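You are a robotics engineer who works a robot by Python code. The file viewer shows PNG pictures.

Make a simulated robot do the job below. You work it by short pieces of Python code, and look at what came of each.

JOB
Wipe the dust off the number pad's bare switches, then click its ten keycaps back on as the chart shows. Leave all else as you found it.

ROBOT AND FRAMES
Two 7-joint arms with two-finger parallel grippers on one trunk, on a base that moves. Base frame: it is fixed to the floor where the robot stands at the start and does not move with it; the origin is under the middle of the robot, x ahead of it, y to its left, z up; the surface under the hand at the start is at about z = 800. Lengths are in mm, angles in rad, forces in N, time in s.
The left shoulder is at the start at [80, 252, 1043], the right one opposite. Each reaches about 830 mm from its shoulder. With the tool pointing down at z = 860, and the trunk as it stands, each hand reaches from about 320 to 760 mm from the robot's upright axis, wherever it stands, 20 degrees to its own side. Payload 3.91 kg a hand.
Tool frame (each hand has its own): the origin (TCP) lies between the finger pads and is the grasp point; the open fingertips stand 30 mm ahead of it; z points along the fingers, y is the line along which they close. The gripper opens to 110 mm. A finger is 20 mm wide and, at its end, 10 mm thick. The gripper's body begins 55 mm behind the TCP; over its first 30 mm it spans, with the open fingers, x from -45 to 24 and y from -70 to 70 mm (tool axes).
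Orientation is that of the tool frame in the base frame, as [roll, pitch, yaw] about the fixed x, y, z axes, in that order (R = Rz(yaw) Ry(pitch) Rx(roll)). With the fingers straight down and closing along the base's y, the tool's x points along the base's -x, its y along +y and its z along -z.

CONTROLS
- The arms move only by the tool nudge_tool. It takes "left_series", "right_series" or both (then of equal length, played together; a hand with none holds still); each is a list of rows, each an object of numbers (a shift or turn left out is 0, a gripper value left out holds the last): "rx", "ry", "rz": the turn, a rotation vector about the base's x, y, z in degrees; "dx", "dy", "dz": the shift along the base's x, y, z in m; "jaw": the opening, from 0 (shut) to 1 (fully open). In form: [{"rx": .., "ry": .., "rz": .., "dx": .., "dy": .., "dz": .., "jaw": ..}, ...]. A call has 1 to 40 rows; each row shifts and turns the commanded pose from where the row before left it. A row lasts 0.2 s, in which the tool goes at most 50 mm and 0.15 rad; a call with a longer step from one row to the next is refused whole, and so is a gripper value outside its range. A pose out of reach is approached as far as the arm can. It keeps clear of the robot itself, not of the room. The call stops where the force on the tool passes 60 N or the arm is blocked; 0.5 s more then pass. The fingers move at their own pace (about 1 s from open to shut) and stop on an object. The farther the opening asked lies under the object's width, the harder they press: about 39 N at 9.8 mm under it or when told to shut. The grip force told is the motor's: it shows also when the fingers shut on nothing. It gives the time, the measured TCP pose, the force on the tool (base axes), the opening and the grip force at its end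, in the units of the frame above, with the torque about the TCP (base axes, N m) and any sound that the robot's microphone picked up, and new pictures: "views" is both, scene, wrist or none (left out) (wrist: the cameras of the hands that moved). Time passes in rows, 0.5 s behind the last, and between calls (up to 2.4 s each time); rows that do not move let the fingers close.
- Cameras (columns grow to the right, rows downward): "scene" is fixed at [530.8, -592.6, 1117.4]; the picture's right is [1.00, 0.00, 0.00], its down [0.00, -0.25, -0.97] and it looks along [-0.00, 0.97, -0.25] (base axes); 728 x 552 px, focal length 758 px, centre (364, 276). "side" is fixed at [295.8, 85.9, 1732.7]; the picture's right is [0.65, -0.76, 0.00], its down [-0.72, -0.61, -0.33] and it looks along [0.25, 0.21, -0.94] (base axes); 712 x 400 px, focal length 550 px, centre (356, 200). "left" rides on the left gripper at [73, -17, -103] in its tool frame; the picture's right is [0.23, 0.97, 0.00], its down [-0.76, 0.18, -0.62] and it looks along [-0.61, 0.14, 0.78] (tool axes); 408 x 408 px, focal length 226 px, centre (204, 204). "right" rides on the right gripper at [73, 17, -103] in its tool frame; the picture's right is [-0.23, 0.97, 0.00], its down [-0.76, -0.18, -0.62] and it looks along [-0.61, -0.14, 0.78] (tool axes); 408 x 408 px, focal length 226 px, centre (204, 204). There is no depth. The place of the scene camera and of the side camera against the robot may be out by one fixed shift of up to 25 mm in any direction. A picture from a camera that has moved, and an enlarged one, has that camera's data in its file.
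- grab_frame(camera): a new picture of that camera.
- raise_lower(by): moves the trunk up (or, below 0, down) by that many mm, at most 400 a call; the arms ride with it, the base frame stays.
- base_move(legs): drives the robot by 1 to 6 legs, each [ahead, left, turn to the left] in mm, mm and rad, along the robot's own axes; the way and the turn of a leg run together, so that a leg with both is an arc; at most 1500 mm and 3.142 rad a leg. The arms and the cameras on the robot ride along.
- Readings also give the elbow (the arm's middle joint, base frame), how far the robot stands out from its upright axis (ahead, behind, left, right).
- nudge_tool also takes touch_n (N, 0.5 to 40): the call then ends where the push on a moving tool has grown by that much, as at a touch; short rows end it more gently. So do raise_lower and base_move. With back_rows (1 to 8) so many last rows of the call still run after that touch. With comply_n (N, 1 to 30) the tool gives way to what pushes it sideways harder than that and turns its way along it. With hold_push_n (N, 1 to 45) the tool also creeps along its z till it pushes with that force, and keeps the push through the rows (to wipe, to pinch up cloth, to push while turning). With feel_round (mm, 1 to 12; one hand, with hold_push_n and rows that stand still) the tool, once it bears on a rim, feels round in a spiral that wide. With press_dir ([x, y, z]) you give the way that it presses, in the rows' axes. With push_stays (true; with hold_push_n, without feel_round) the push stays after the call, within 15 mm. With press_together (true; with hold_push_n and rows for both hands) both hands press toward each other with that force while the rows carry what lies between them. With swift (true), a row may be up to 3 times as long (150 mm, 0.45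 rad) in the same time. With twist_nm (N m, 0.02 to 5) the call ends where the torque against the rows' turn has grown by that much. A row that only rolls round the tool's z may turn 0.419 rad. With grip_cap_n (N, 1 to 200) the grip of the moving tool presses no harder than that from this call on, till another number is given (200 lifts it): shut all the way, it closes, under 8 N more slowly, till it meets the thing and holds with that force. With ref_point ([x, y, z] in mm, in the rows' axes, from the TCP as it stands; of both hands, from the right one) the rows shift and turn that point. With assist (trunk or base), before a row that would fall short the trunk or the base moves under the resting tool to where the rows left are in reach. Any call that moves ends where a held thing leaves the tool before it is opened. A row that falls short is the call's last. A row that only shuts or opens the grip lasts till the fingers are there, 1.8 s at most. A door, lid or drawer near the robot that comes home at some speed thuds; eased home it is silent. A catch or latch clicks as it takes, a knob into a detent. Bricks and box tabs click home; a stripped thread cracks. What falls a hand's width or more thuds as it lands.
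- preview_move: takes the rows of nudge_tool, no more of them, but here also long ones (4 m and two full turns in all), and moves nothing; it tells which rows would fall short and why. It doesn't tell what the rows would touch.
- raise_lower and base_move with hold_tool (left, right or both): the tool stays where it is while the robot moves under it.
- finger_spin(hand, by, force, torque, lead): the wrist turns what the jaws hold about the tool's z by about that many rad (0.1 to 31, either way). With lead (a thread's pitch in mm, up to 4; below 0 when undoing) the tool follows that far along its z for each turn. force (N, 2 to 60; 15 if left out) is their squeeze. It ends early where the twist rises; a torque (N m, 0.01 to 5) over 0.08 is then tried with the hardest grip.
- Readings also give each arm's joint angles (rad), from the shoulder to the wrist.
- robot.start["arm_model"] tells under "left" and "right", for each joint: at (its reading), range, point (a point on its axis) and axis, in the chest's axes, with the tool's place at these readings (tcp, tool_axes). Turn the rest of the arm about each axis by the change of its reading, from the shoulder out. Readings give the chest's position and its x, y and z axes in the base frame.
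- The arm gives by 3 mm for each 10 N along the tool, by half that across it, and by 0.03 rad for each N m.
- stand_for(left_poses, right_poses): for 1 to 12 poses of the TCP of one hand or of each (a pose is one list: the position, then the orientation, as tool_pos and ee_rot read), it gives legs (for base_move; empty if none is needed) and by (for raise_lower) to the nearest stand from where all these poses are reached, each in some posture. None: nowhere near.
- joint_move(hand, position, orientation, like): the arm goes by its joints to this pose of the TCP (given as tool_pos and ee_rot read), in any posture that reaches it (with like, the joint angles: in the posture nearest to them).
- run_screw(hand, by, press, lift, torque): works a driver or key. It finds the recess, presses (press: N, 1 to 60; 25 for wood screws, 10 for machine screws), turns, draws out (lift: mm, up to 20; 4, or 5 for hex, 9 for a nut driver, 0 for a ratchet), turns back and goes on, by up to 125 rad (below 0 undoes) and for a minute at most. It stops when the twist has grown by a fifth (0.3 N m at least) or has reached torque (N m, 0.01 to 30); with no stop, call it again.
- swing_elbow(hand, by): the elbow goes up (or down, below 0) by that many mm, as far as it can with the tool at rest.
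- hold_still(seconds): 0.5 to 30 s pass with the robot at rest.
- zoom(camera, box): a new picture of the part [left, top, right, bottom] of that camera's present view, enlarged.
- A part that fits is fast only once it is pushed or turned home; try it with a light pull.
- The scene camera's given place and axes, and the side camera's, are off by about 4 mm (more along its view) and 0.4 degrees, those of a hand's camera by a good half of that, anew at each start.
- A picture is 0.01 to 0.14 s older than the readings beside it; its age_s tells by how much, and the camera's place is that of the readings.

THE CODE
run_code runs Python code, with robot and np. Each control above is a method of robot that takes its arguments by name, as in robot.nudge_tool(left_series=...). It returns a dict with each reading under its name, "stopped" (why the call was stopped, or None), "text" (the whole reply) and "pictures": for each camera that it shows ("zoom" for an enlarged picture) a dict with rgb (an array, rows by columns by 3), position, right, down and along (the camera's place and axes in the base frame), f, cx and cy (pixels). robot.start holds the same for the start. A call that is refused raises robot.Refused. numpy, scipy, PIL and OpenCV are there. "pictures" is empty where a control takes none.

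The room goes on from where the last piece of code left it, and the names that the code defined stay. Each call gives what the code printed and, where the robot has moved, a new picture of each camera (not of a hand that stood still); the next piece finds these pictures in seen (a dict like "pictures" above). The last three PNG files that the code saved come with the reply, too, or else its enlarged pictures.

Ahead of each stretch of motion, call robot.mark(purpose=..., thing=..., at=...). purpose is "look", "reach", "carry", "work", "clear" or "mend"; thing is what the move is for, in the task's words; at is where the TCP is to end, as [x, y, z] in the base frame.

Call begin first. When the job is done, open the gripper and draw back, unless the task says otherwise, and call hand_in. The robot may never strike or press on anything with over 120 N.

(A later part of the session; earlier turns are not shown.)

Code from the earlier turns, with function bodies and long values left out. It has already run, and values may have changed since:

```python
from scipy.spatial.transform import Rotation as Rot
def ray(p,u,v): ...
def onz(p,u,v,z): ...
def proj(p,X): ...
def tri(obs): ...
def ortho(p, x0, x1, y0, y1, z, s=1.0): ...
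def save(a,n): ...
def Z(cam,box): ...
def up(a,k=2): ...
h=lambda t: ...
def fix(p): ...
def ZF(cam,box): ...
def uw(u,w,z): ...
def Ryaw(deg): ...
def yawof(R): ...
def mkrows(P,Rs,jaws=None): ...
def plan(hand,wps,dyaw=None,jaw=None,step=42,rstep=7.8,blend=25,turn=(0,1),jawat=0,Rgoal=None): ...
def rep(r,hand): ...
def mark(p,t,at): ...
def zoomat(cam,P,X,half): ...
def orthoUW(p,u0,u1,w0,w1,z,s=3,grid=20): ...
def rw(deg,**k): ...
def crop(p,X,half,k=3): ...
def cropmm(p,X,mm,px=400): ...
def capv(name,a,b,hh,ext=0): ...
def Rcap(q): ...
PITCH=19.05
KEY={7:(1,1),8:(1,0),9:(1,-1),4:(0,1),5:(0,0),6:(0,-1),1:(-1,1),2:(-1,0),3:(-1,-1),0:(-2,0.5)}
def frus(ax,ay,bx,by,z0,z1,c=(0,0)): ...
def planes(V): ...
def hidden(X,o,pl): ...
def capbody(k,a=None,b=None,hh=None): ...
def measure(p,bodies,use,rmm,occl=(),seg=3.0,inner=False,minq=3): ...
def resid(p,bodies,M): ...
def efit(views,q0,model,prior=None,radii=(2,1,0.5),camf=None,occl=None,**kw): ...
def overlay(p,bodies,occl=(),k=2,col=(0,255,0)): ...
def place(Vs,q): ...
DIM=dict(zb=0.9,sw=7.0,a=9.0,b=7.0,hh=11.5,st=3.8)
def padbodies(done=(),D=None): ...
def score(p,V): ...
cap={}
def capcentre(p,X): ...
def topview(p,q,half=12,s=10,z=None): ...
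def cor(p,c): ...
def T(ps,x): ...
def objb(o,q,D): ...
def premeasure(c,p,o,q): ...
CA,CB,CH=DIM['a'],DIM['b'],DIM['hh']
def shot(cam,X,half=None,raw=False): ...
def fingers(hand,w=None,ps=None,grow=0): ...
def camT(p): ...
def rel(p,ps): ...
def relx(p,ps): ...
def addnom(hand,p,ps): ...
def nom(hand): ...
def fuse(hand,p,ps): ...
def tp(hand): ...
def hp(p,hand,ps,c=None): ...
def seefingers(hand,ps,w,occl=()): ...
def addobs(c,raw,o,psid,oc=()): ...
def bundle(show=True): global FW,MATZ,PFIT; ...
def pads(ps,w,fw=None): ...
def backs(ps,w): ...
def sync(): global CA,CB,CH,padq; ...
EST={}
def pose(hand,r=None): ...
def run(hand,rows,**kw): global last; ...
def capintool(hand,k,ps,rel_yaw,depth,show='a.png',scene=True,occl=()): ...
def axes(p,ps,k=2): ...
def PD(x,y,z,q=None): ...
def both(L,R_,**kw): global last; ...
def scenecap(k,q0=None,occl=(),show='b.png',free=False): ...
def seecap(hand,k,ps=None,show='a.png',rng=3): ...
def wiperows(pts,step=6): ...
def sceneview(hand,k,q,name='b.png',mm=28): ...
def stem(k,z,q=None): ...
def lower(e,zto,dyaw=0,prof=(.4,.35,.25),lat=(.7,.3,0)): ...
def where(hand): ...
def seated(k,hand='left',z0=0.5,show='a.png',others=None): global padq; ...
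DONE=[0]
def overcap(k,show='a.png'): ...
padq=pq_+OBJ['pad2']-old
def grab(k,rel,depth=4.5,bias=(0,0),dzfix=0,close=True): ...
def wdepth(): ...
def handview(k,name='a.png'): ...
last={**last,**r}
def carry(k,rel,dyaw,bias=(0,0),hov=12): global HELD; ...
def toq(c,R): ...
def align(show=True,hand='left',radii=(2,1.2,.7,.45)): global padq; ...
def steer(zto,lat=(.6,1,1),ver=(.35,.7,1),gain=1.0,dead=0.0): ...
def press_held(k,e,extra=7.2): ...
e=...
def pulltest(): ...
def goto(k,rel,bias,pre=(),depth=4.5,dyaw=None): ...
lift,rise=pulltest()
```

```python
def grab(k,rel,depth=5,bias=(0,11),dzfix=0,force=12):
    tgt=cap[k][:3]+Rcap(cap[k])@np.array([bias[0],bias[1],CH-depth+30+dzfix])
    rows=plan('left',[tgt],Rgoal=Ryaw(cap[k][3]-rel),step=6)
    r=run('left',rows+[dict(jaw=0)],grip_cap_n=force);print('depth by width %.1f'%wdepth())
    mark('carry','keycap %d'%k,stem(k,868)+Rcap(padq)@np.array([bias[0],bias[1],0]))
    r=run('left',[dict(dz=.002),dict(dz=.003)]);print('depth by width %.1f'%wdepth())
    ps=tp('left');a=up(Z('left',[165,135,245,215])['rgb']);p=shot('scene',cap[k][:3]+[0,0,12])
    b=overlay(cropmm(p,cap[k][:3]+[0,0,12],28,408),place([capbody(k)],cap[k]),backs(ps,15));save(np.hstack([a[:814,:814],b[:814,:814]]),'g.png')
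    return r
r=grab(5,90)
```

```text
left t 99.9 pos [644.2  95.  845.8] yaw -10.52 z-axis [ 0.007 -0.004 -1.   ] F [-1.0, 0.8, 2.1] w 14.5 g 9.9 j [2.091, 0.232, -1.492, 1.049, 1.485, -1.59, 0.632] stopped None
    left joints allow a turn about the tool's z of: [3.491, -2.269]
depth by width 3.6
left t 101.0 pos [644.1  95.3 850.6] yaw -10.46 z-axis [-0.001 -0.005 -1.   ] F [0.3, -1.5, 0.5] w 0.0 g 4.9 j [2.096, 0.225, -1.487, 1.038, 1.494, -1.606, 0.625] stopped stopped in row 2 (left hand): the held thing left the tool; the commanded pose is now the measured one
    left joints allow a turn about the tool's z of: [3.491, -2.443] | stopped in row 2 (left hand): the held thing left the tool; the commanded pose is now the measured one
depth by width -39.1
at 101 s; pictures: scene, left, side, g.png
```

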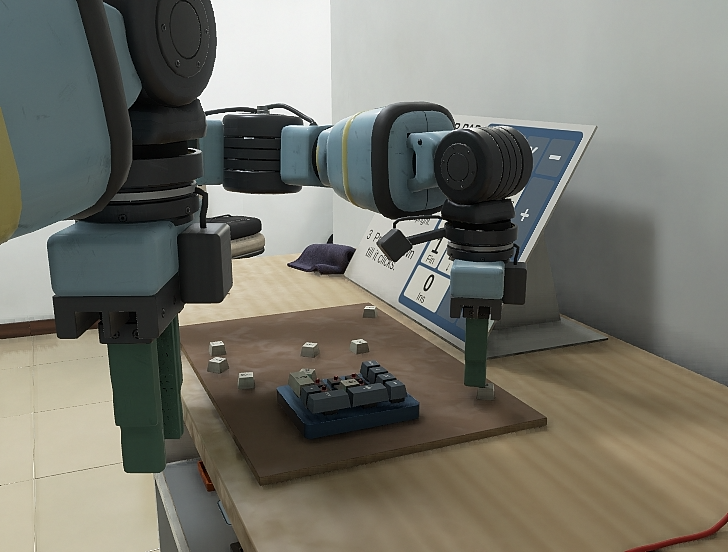

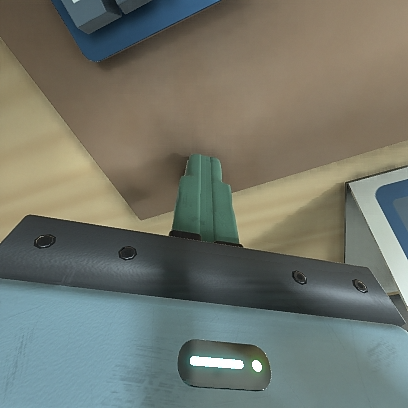

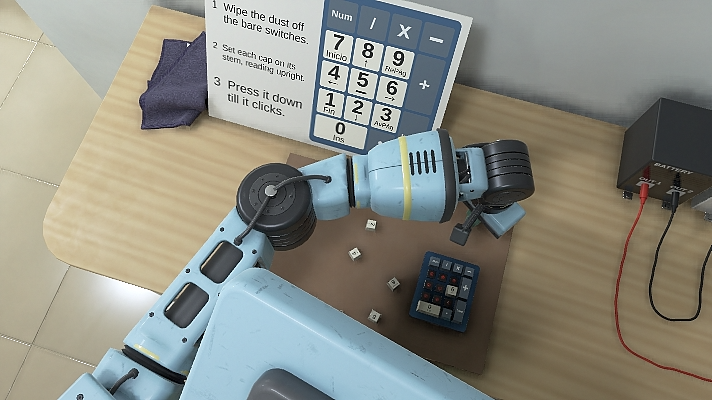

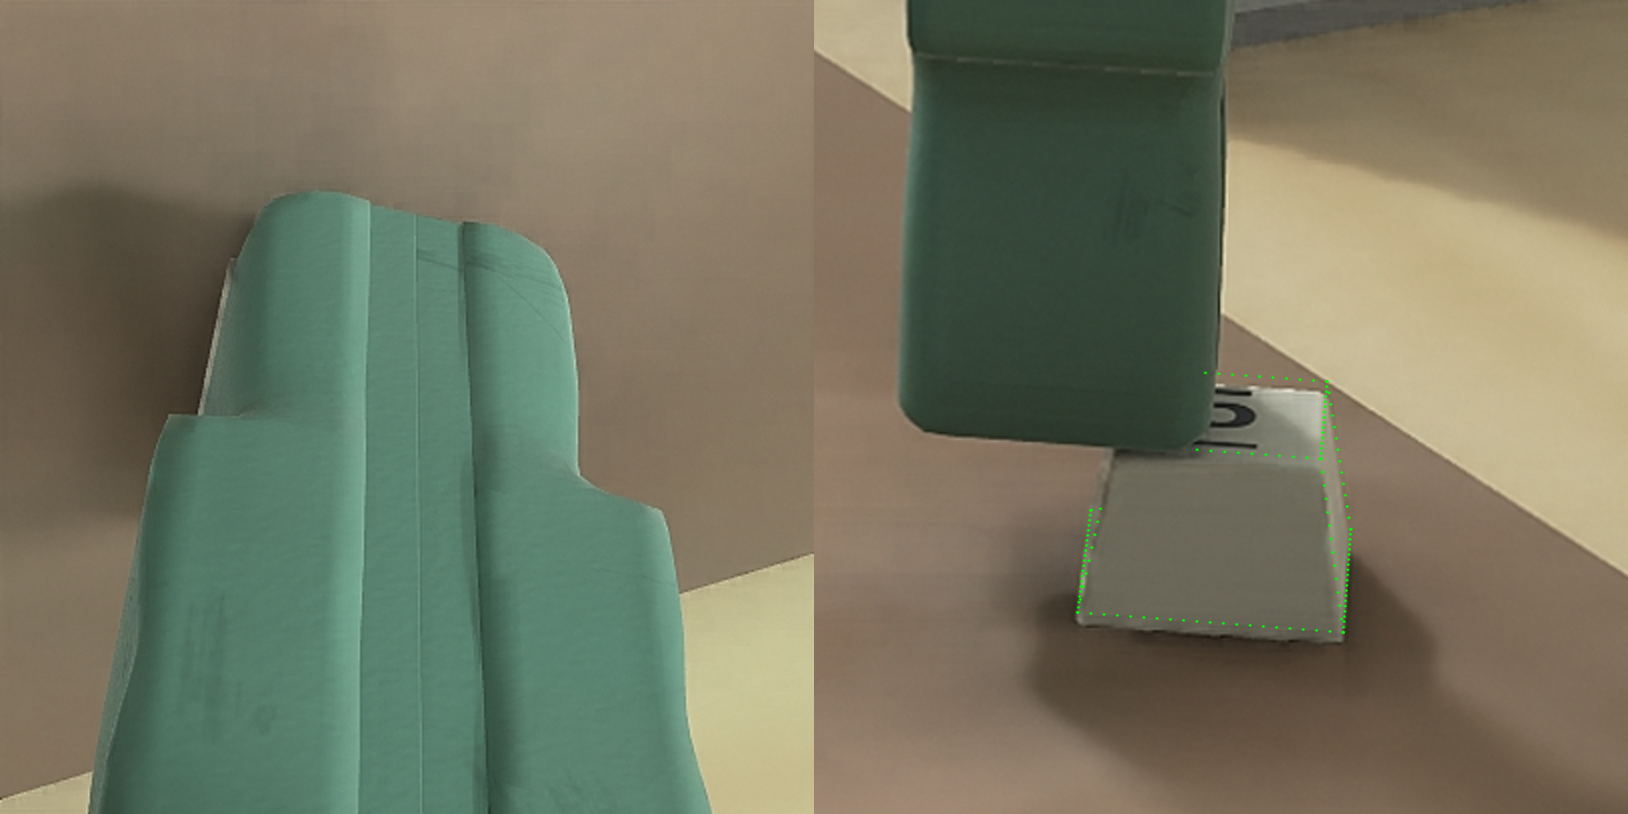

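```python
TH=25
def pinch(q,rel,depth,th=None,off=0.3):
    th=TH if th is None else th
    Rl=Ryaw(q[3]-rel);R=Rl@Rot.from_euler('y',-th,degrees=True).as_matrix()
    corner=q[:3]+[0,0,CH-depth]+Rl[:,0]*off
    return corner-R@np.array([10,0,30.]),R
def gview(k):
    ps=tp('left');a=up(Z('left',[168,115,248,195])['rgb']);p=shot('scene',cap[k][:3]+[0,0,12])
    b=overlay(cropmm(p,cap[k][:3]+[0,0,12],28,408),place([capbody(k)],cap[k])+pads(ps,last['left_gripper_width']),backs(ps,last['left_gripper_width']));save(np.hstack([a[:814,:814],b[:814,:814]]),'g.png')
cap[5]=scenecap(5,occl=fingers('left',ps=tp('left'),grow=1),show=None)
P5,R5=pinch(cap[5],90,4.8);ps=tp('left')
mark('mend','keycap 5',P5)
EST['left']=(ps[0]+[0,0,4],ps[1])
rows=[dict(dz=.004,jaw=25/110)]+plan('left',[P5+[0,0,12],P5],Rgoal=R5,step=8,blend=5,turn=(0,.72))
print(robot.preview_move(left_series=rows)['text'])
r=run('left',rows+[dict(jaw=0),{},{}],grip_cap_n=12);print(r['left_mean force'],wdepth());gview(5)
```

```text
scene cap 5 [654.09  91.56  79.4 ] [-0.41 -1.84  0.1 ] [(25, 0.023)]
every row is in reach
left t 104.6 pos [650.8  92.  846.9] yaw -10.39 z-axis [ 0.418 -0.076 -0.905] F [-0.6, -0.8, 0.4] w 14.1 g 11.0 j [2.068, 0.419, -1.536, 1.48, 1.15, -1.293, 0.929] stopped None
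    left joints allow a turn about the tool's z of: [4.014, -2.967]
[-0.24, -0.02, 0.35] 2.6207921660146685
at 105 s; pictures: scene, left, side, g.png
```

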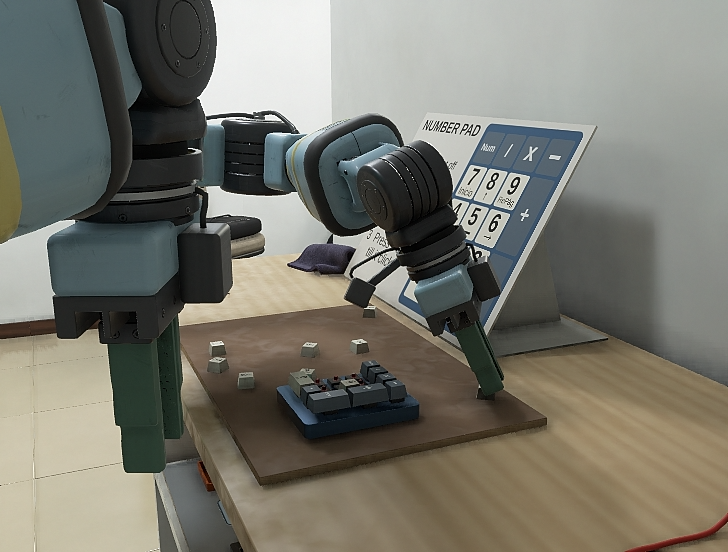

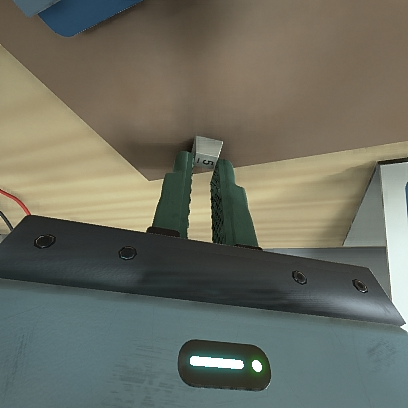

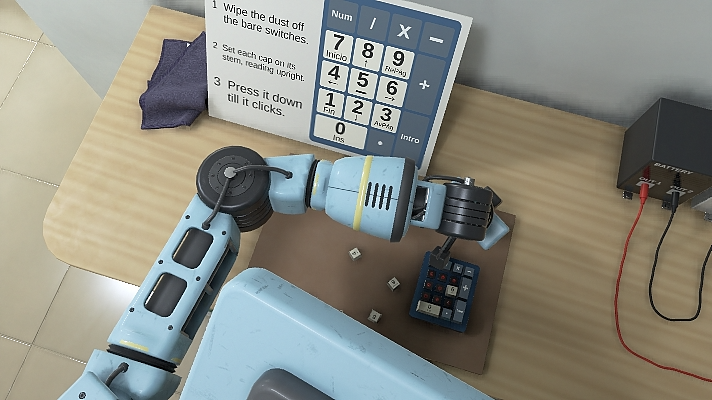

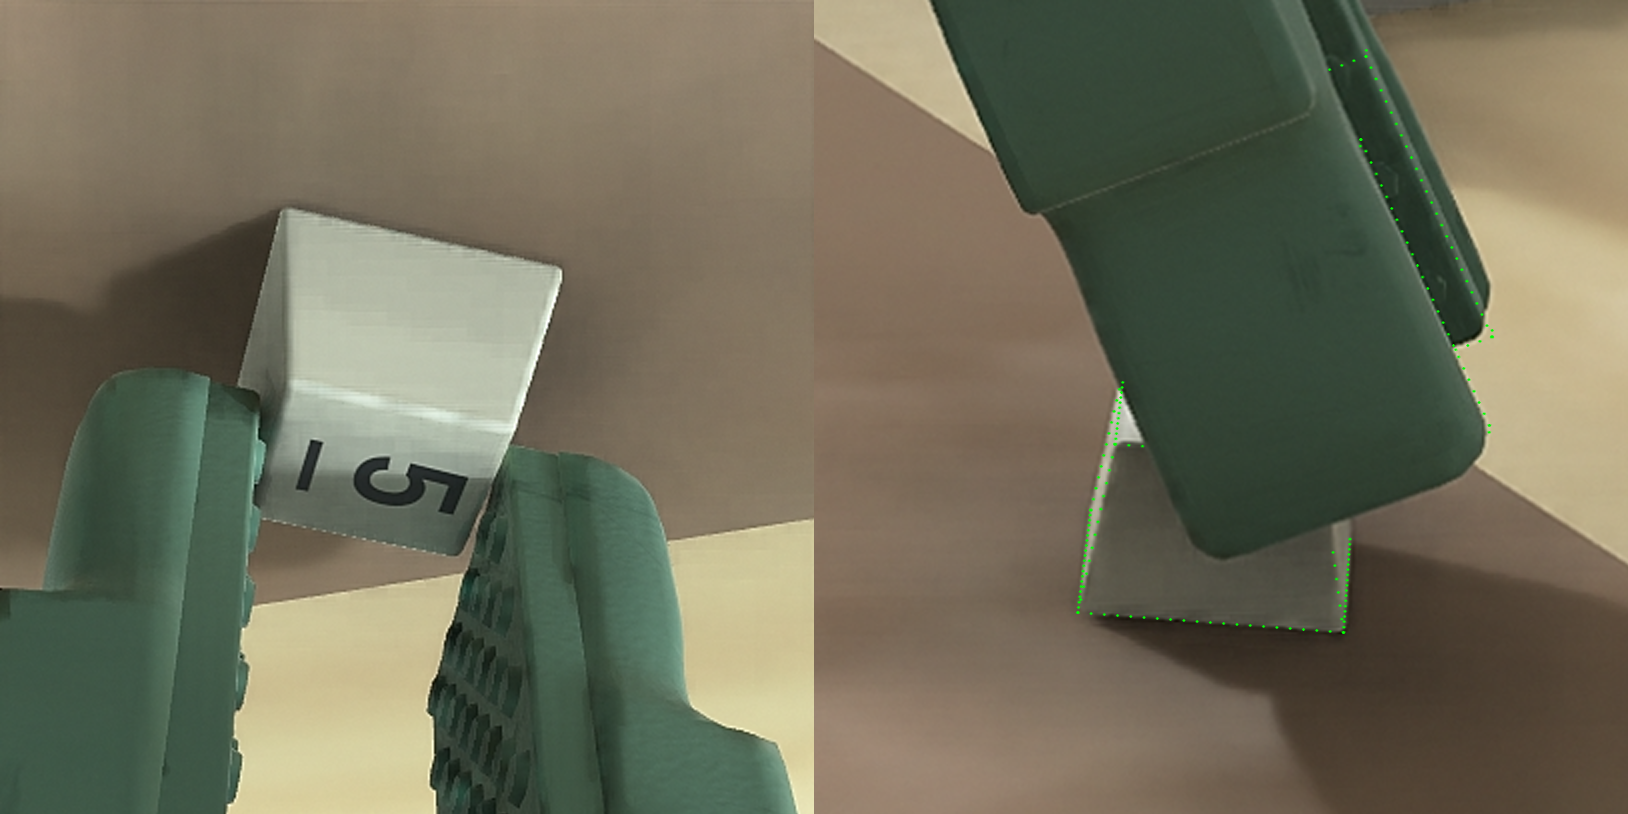

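```python
def setheld(k,ps=None):
    global HELD
    ps=ps or tp('left');t=ps[1].T@(cap[k][:3]-ps[0]);t[1]=0
    HELD=dict(k=k,t=t,R=ps[1].T@Rcap(cap[k]))
def inhand(show=None):
    """held cap in the tool frame, from the hand camera alone"""
    k=HELD['k'];ps=tp('left');w=last['left_gripper_width'];c=T(ps,HELD['t']);qc=toq(c,ps[1]@HELD['R'])
    p=hp(shot('left',c+[0,0,6],34,raw=True),'left',ps);oc=fingers('left',w+.8,ps,grow=.4)
    cq=lambda x:np.r_[c+x[:3],x[3:]]
    x,st,_=efit([p],np.r_[0,0,0,qc[3:]],lambda x,i:(place([capbody(k)],cq(x)),[0]),prior=np.array([.06,.06,.06,.02,.02,.02]),radii=(2,1.2,.7,.4),occl=[oc],seg=1.5)
    C=cq(x);HELD.update(t=ps[1].T@(C[:3]-ps[0]),R=ps[1].T@Rcap(C));EST['left']=ps
    print('in hand',HELD['t'].round(2),'tilt',C[4:].round(1),st)
    if show: save(overlay(p,place([capbody(k)],C),oc),show)
setheld(5);print(HELD['t'])
mark('carry','keycap 5',stem(5,868))
r=run('left',[dict(dz=.002),dict(dz=.003)]);gview(5)
if not r['stopped']: inhand()
```

```text
[13.14159803  0.         36.4561598 ]
left t 105.3 pos [649.8  93.  850.5] yaw -10.39 z-axis [ 0.418 -0.076 -0.905] F [-0.5, 0.3, -0.3] w 14.1 g 11.2 j [2.073, 0.419, -1.531, 1.482, 1.154, -1.299, 0.927] stopped None
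    left joints allow a turn about the tool's z of: [4.014, -2.967]
in hand [12.98 -0.18 36.28] tilt [1.9 0.5] [(34, 0.014)]
at 105 s; pictures: scene, left, side, g.png
```

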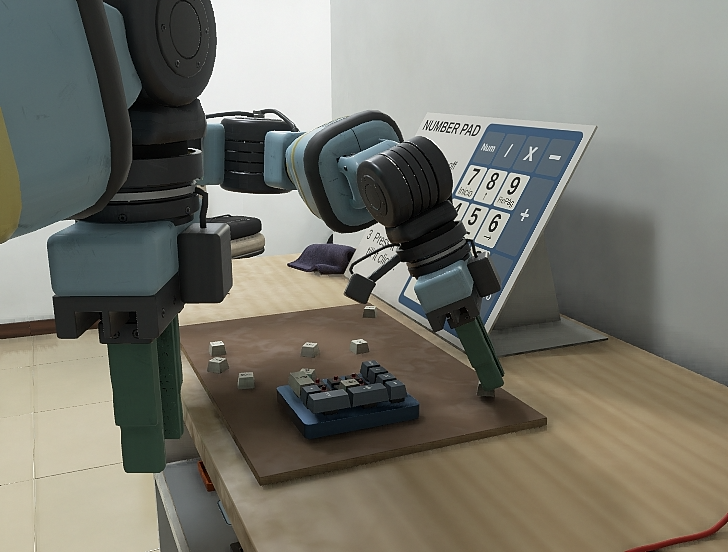

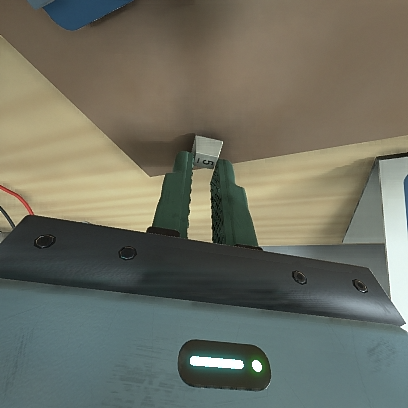

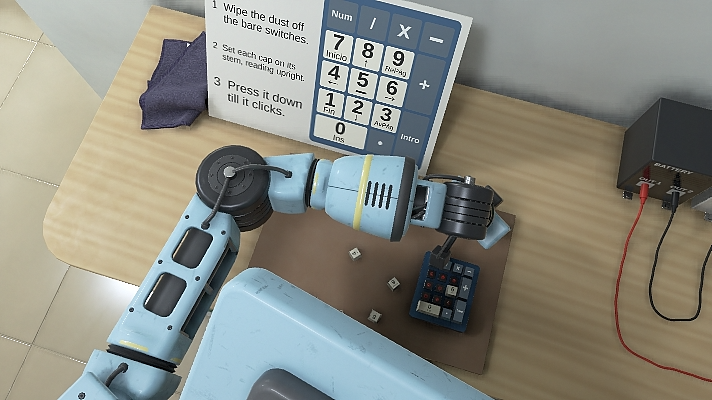

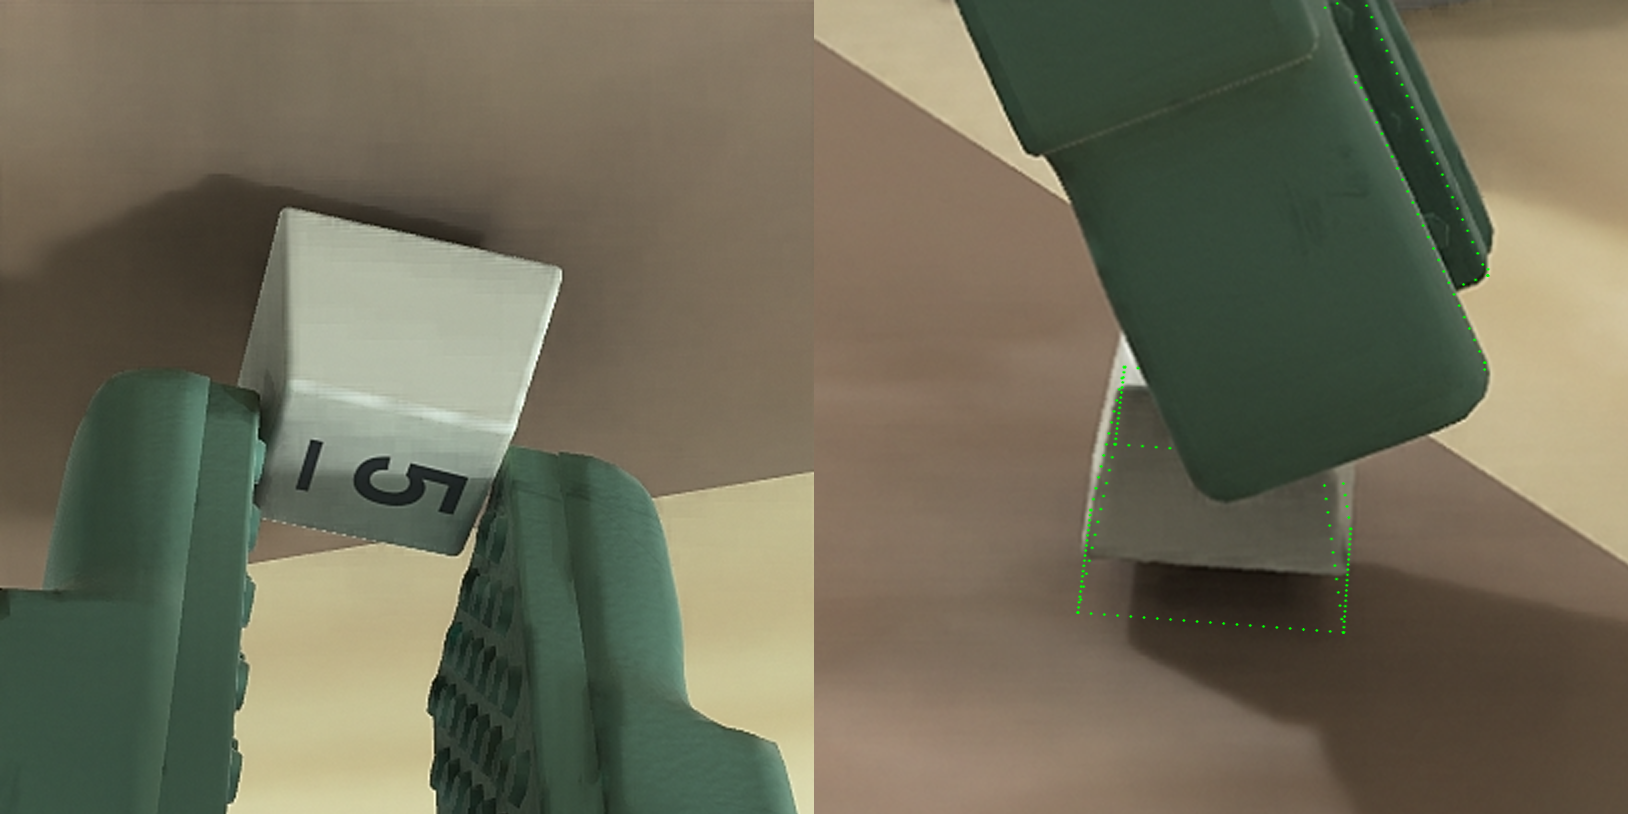

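```python
HELD['R']=tp('left')[1].T@Rcap(cap[5])
def carry(dyaw=None,hov=12):
    k=HELD['k'];ps=tp('left');EST['left']=ps;p0=ps[0]
    Rg=Rcap(padq)@HELD['R'].T;off=Rg@HELD['t'];tgt=stem(k,padq[2]+DIM['zb']+hov)-off
    if dyaw is None: dyaw=(yawof(Rg)+200)%360-(yawof(ps[1])+200)%360
    mark('carry','keycap %d'%k,tgt-[0,0,hov-1.4])
    v=np.r_[p0[:2]-tgt[:2],0];L=np.linalg.norm(v);v/=L
    mid=[np.r_[p0[:2],836-off[2]],tgt+v*85+[0,0,12]] if L>170 else [np.r_[p0[:2],tgt[2]+12]]
    rows=plan('left',mid+[tgt+[0,0,14],tgt],dyaw=dyaw,Rgoal=Rg,blend=15,turn=(.05,.93),step=28,rstep=8.3)
    pv=robot.preview_move(left_series=rows)['text']
    if pv.strip()!='every row is in reach': print('NOT RUN',pv);return
    r=run('left',rows)
    if not r['stopped']: return align()
C,e=carry()
```

```text
left t 107.8 pos [509.3  70.7 878.2] yaw -67.00 z-axis [ 0.165 -0.387 -0.907] F [-0.5, -0.6, -0.4] w 14.1 g 10.6 j [2.056, 0.646, -1.443, 1.93, 1.478, -1.234, 0.117] stopped None
    left joints allow a turn about the tool's z of: [3.142, -2.793]
fit [(73, 0.027), (280, 0.074), (255, 0.038)] cap edges [(26, [0.02, 0.04]), (22, [0.03, 0.09])] tool shift [0.48 0.02 0.27] pad [511.53  66.67 828.25  23.22] 
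 cap in tool [12.91 -0.17 36.37] tilt [1.23 0.51] | off seat (up,left,z) [ 0.18  0.82 11.36] yaw off -0.24
at 108 s; pictures: scene, left, side, a.png
```

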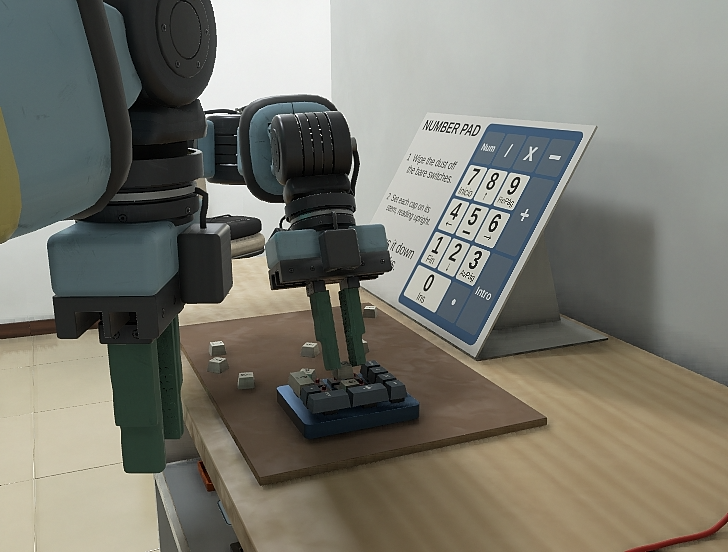

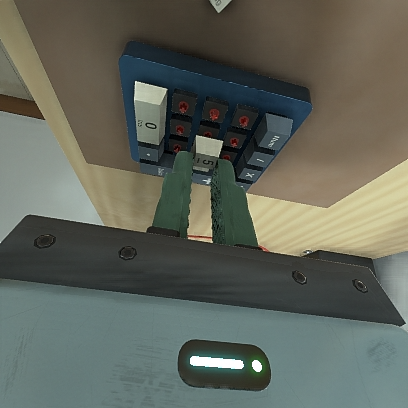

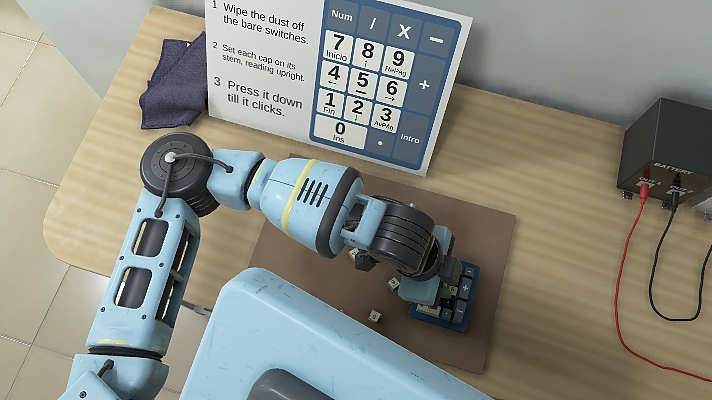

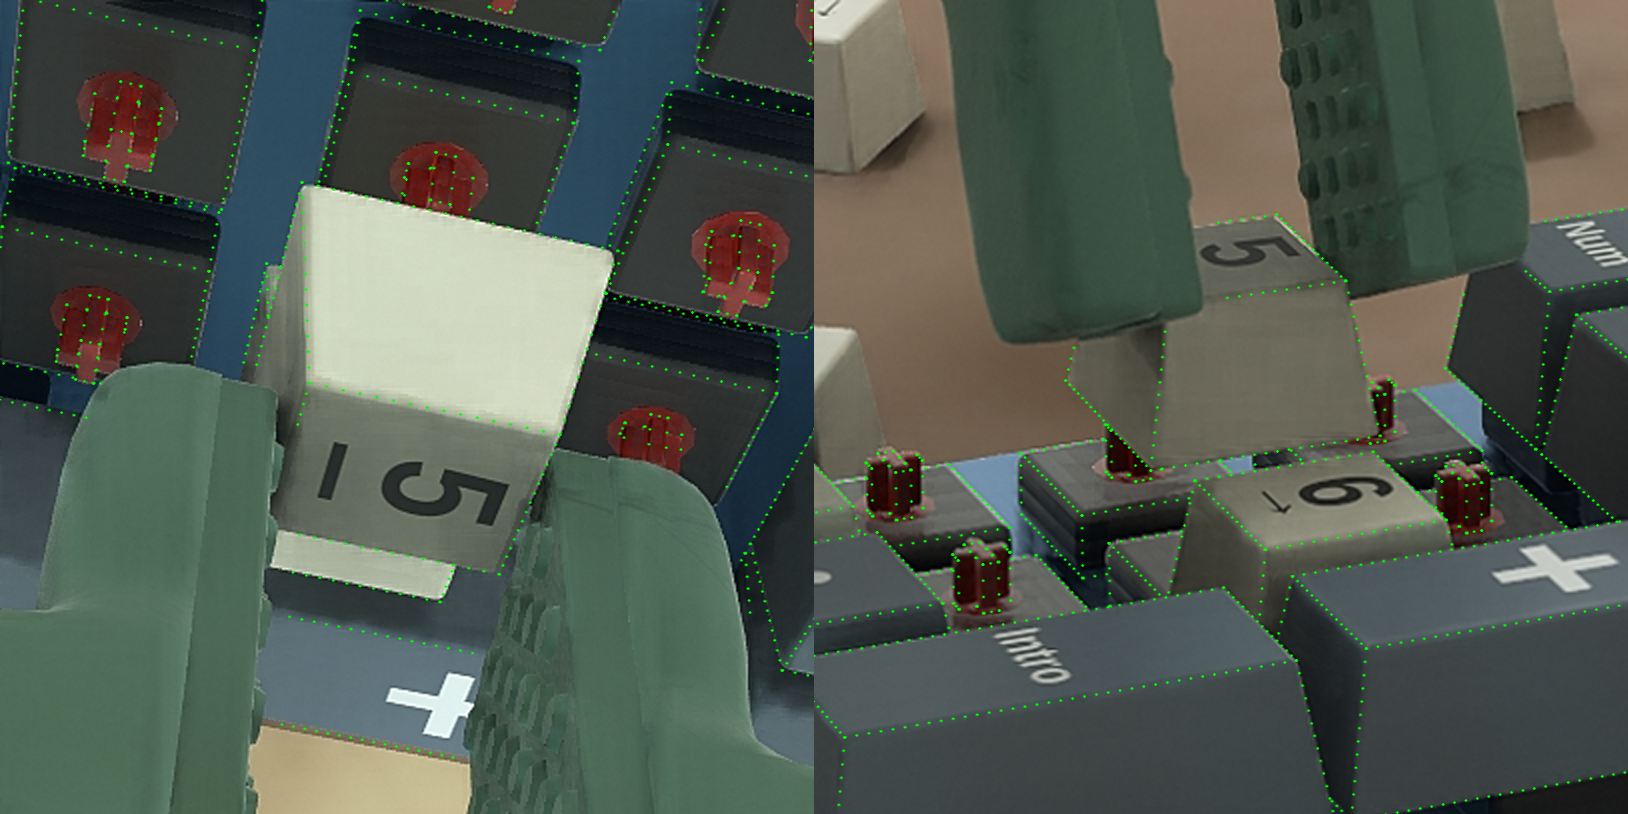

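```python
def seat_held():
    r=run('left',steer(5,dead=1.5));C,e=align(show=False)
    if np.hypot(e[0],e[1])>1.2: return None
    r=run('left',steer(1.7,lat=(.8,1,1),ver=(.3,.65,1),dead=2),touch_n=3);C,e=align()
    if np.hypot(e[0],e[1])<.55 and e[2]<2.8:
        r=press_held(HELD['k'],e);C,e=align();return r
r=seat_held()
```

```text
left t 108.7 pos [511.   69.9 872.5] yaw -66.95 z-axis [ 0.16  -0.387 -0.908] F [-0.5, 0.7, -0.4] w 14.1 g 10.7 j [2.044, 0.644, -1.449, 1.927, 1.466, -1.225, 0.115] stopped None
    left joints allow a turn about the tool's z of: [3.142, -2.967]
fit [(70, 0.017), (266, 0.092), (236, 0.039)] cap edges [(26, [0.01, 0.03]), (14, [0.04, 0.16])] tool shift [ 0.88  0.57 -0.12] pad [511.52  66.66 828.25  23.23] 
 cap in tool [12.93 -0.17 36.44] tilt [1.79 0.88] | off seat (up,left,z) [ 0.85 -0.02  4.64] yaw off -0.11
left t 109.6 pos [508.6  70.7 869.7] yaw -66.87 z-axis [ 0.161 -0.385 -0.909] F [-0.8, -0.3, -0.8] w 14.1 g 10.7 j [2.039, 0.644, -1.45, 1.93, 1.459, -1.222, 0.119] stopped None
    left joints allow a turn about the tool's z of: [3.142, -2.967]
fit [(64, 0.011), (257, 0.102), (232, 0.035)] cap edges [(26, [0.01, 0.02]), (13, [0.04, 0.3])] tool shift [ 0.6  -0.46  0.31] pad [511.51  66.68 828.25  23.25] 
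 cap in tool [12.84 -0.16 36.39] tilt [0.98 0.67] | off seat (up,left,z) [-0.35  0.31  2.48] yaw off -0.18
left t 111.0 pos [508.8  70.9 867.9] yaw -66.90 z-axis [ 0.171 -0.392 -0.904] F [-0.9, 1.9, 13.9] w 14.1 g 10.7 j [2.03, 0.649, -1.45, 1.934, 1.447, -1.211, 0.117] stopped None
    left joints allow a turn about the tool's z of: [3.142, -2.967] | heard: snap
F [-0.9  1.9 13.9] torque [0.0, 0.05, 0.0] bears at (up,left) -3.2 -3.2
fit [(65, 0.009), (250, 0.086), (225, 0.039)] cap edges [(26, [0.01, 0.02]), (11, [0.02, 0.05])] tool shift [ 0.75 -0.83 -0.97] pad [511.45  66.67 828.25  23.27] 
 cap in tool [12.83 -0.15 36.49] tilt [0.63 0.17] | off seat (up,left,z) [0.03 0.16 0.04] yaw off -0.29
at 111 s; pictures: scene, left, side, a.png
```

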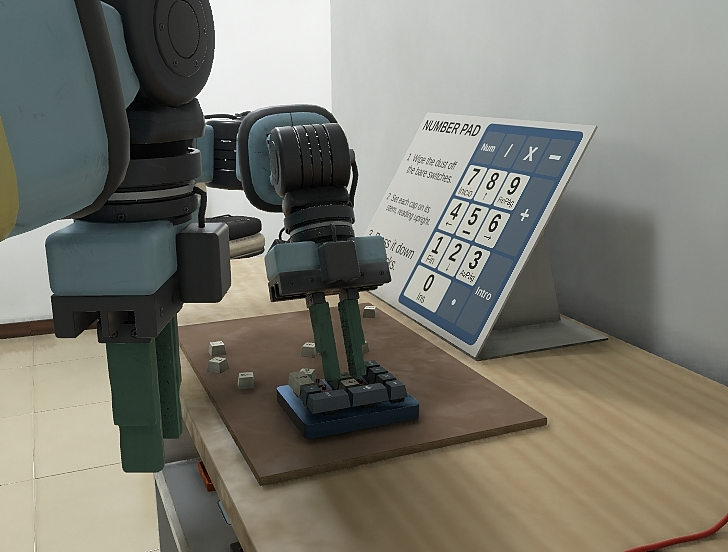

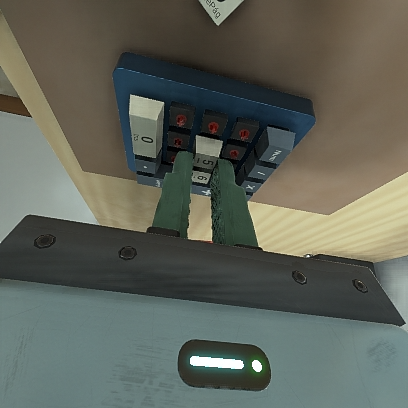

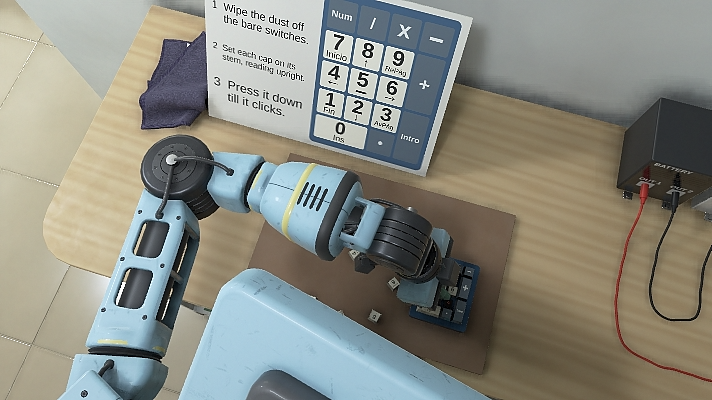

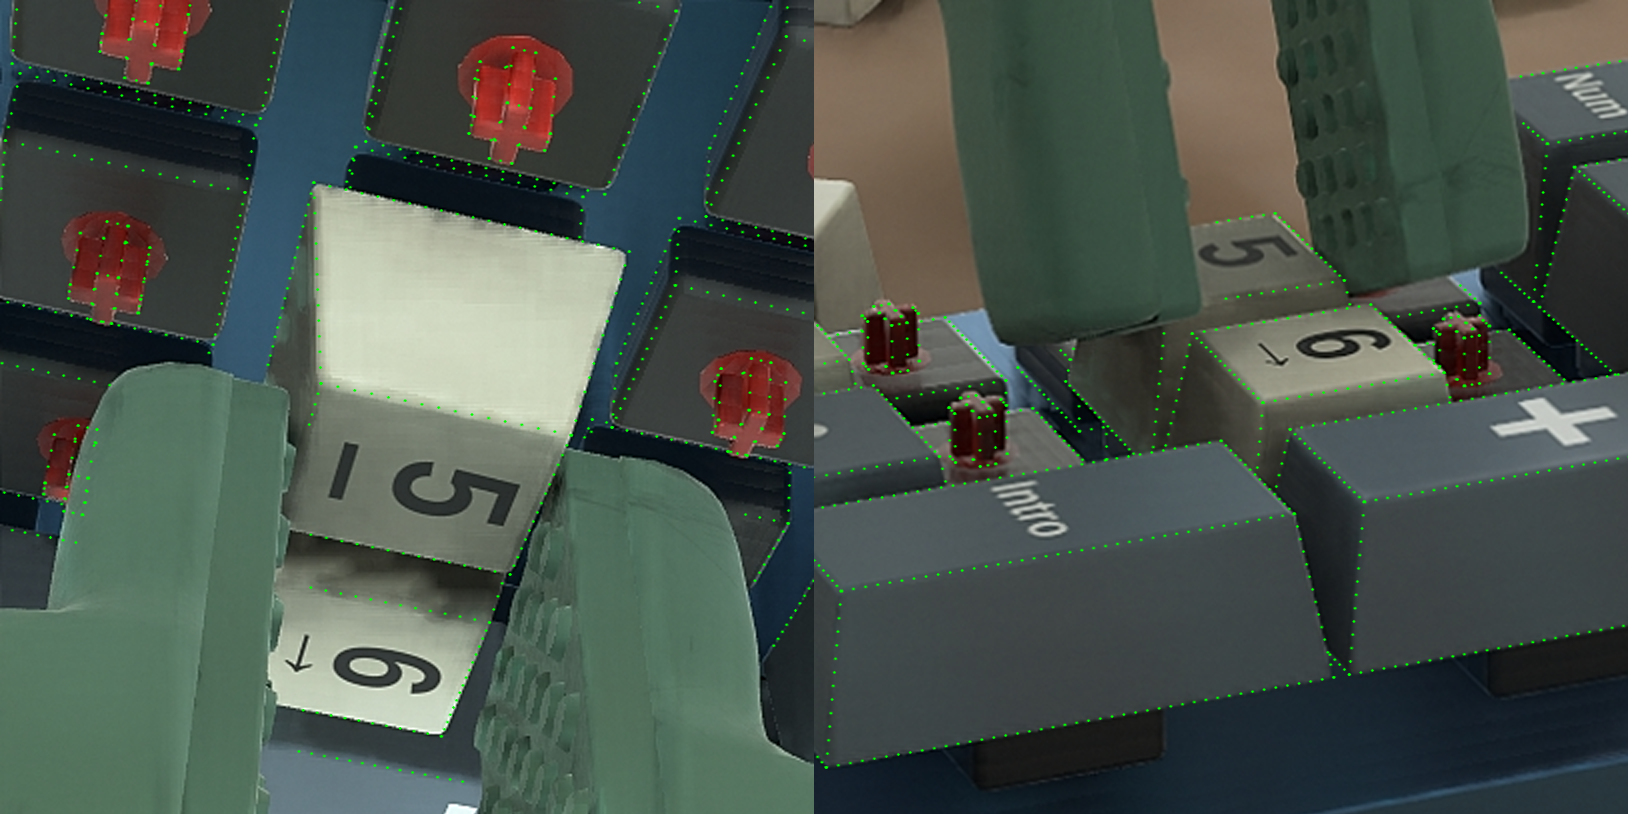

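```python
def wrap(a): return (a+200)%360-200
def gorows(k,rel,th,depth,hov=7):
    p0,Rc=pose('left');P,R=pinch(cap[k],rel,depth,th);tgt=P+[0,0,depth+hov]
    return plan('left',[[p0[0],p0[1],898],[tgt[0],tgt[1],896],tgt],dyaw=wrap(yawof(R))-wrap(yawof(Rc)),Rgoal=R,jaw=24,jawat=.2,blend=20,turn=(.06,.88),step=36,rstep=8.3),P,R
def trial(k,rel,th):
    p0,Rc=pose('left');P,R=pinch(cap[k],rel,4,th);P2,R2=pinch(np.r_[stem(k,828.7),padq[3:]],rel,4,th)
    Ps=[p0];Rs=[Rc]
    for (a,Ra),(b,Rb) in (((p0,Rc),(P,R)),((P,R),(P2,R2))):
        dy=wrap(yawof(Rb))-wrap(yawof(Ra))
        Ps+=[np.r_[a[:2],896],np.r_[(a+b)[:2]/2,896],np.r_[b[:2],896],b];Rs+=[Ra,Rot.from_euler('z',-dy/2,degrees=True).as_matrix()@Rb,Rb,Rb]
    print(k,rel,th,robot.preview_move(left_series=mkrows(Ps,Rs))['text'])
def goto(k,rel,th=25,pre=(),depth=4.3):
    mark('clear','keycap %d'%DONE[-1],pose('left')[0]+[0,0,25])
    rows,P,R=gorows(k,rel,th,depth)
    pv=robot.preview_move(left_series=rows)['text']
    if pv.strip()!='every row is in reach': print('NOT RUN',pv);return
    if pre:
        r=run('left',list(pre))
        if r['stopped']: return r
    mark('reach','keycap %d'%k,P)
    return run('left',rows)
def grab(k,rel,th=25,depth=4.3):
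    P,R=pinch(cap[k],rel,depth,th)
    r=run('left',plan('left',[P],Rgoal=R,step=6)+[dict(jaw=0)],grip_cap_n=12)
    setheld(k);Rk=HELD['R'];inhand();HELD['R']=Rk
    ps=EST['left'];d=T(ps,HELD['t'])[2]+CH-T(ps,(10,0,30))[2];print('depth %.2f'%d);gview(k);return r,d
lift,rise=pulltest()
for a in ((2,0,25),(8,180,25),(8,180,20),(4,90,25),(4,90,15),(4,180,25)): trial(*a)
if rise<0.5:
    DONE.append(5);r=goto(2,0,25,[dict(dz=-max(lift,0)/1000,jaw=20/110),{}]);overcap(2)
```

```text
left t 111.7 pos [509.1  70.8 867.9] yaw -66.76 z-axis [ 0.164 -0.384 -0.909] F [0.3, -0.7, -2.6] w 14.1 g 10.6 j [2.032, 0.646, -1.449, 1.932, 1.452, -1.22, 0.119] stopped None
    left joints allow a turn about the tool's z of: [3.142, -2.967]
pull: pad rose 0.04 at the key, cap rose 0.15 off the pad 6
2 0 25 every row is in reach
8 180 25 every row is in reach
8 180 20 every row is in reach
4 90 25 every row is in reach
4 90 15 every row is in reach
4 180 25 every row is in reach
left t 112.5 pos [508.7  69.4 868.9] yaw -66.80 z-axis [ 0.165 -0.385 -0.908] F [-0.1, 0.5, 0.5] w 20.4 g 0.1 j [2.033, 0.646, -1.449, 1.932, 1.454, -1.222, 0.119] stopped None
    left joints allow a turn about the tool's z of: [3.142, -2.967]
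left t 114.6 pos [524.2 225.6 857.9] yaw -61.36 z-axis [ 0.205 -0.373 -0.905] F [-0.9, 0.1, 0.3] w 24.3 g 0.1 j [2.009, 1.031, -1.44, 1.957, 1.576, -1.173, -0.166] stopped None
    left joints allow a turn about the tool's z of: [2.793, -3.142]
cap 2 [526.15 223.47 -61.34] moved by [ 1.35 -0.41 -0.18] [(30, 0.034)]
fit [(24, 0.032), (41, 0.052)] tool shift [-0.65 -0.02 -0.48] tips from cap top (cap axes) [10.35 -0.71 10.66]
at 115 s; pictures: scene, left, side, a.png
```

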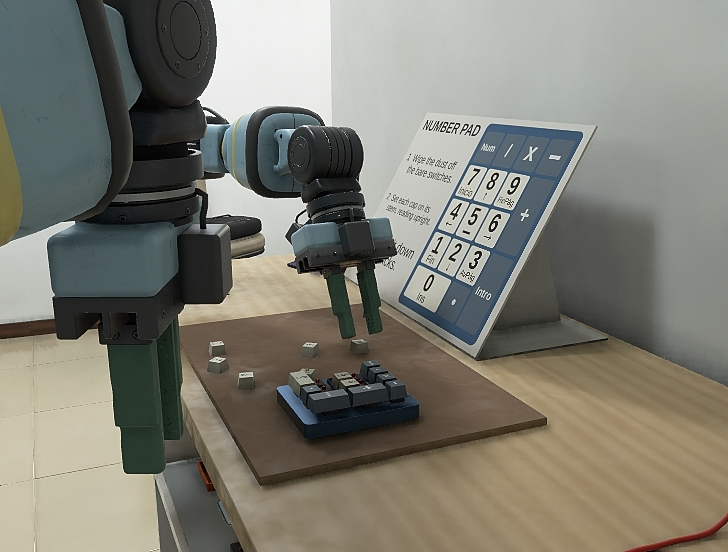

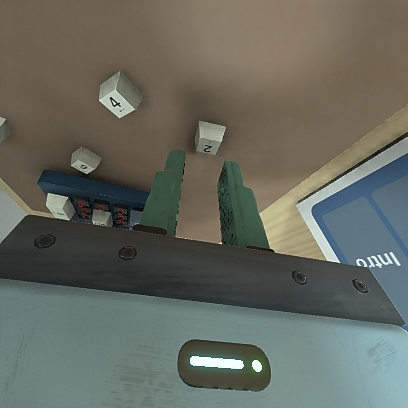

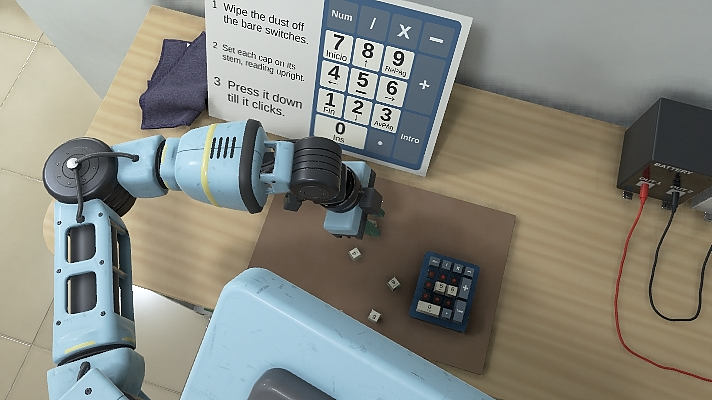

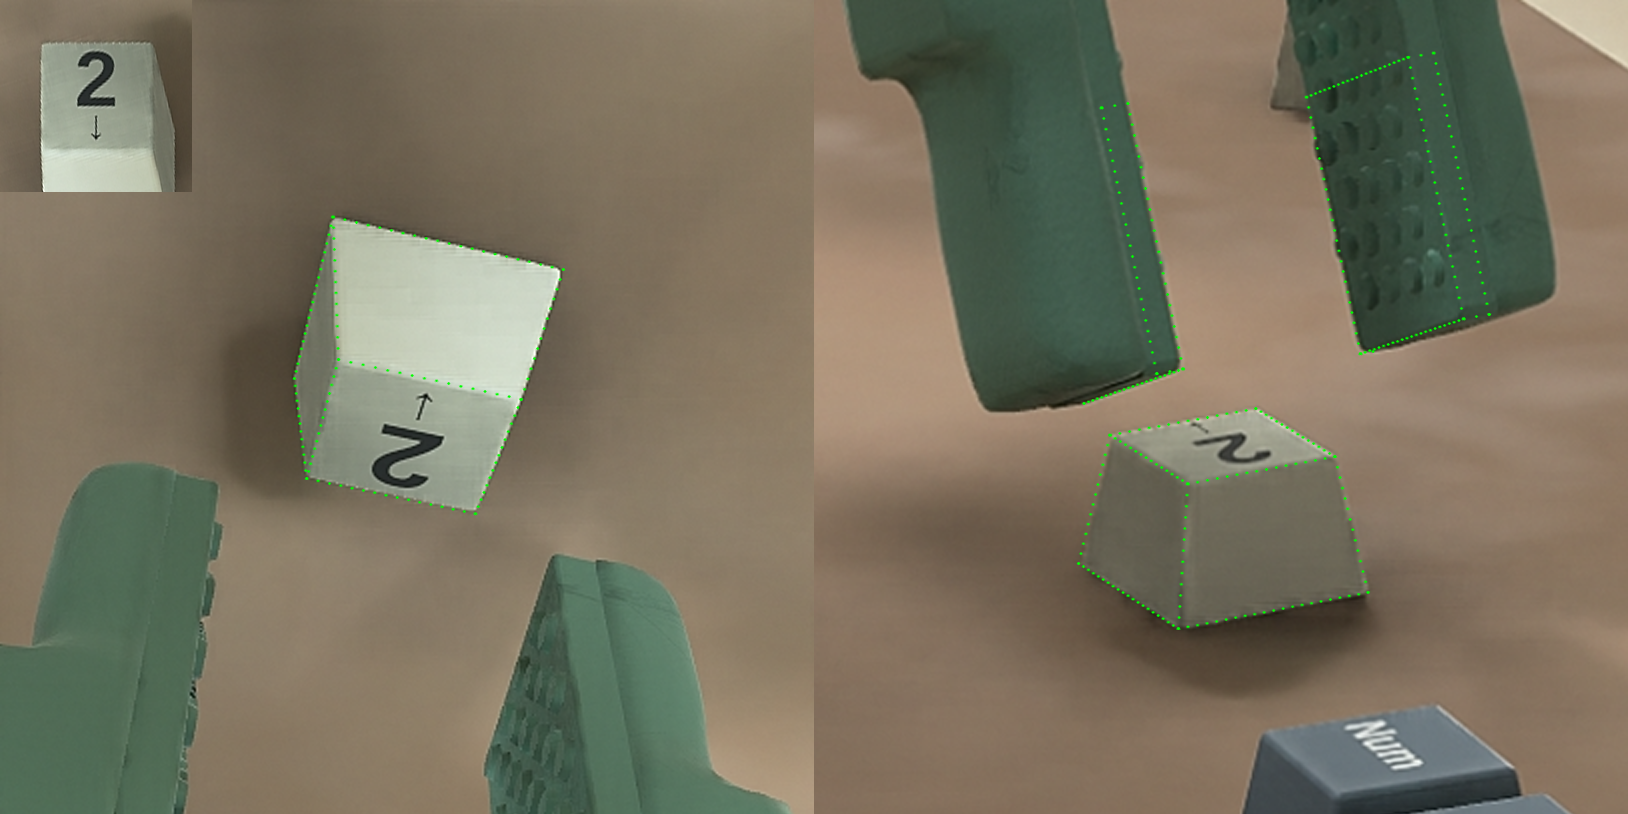

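```python
r,d=grab(2,0)
if r['left_ft_force'][2]<1.5 and 2.8<d<5.4: C,e=carry()
```

```text
left t 116.4 pos [523.5 227.6 847.9] yaw -60.73 z-axis [ 0.21  -0.372 -0.904] F [-0.2, 0.3, 2.8] w 13.6 g 10.7 j [1.988, 1.037, -1.443, 1.957, 1.557, -1.154, -0.162] stopped None
    left joints allow a turn about the tool's z of: [2.793, -3.142]
in hand [13.45 -0.29 38.55] tilt [-1.2  1.5] [(29, 0.01)]
depth 2.46
at 116 s; pictures: scene, left, side, g.png
```

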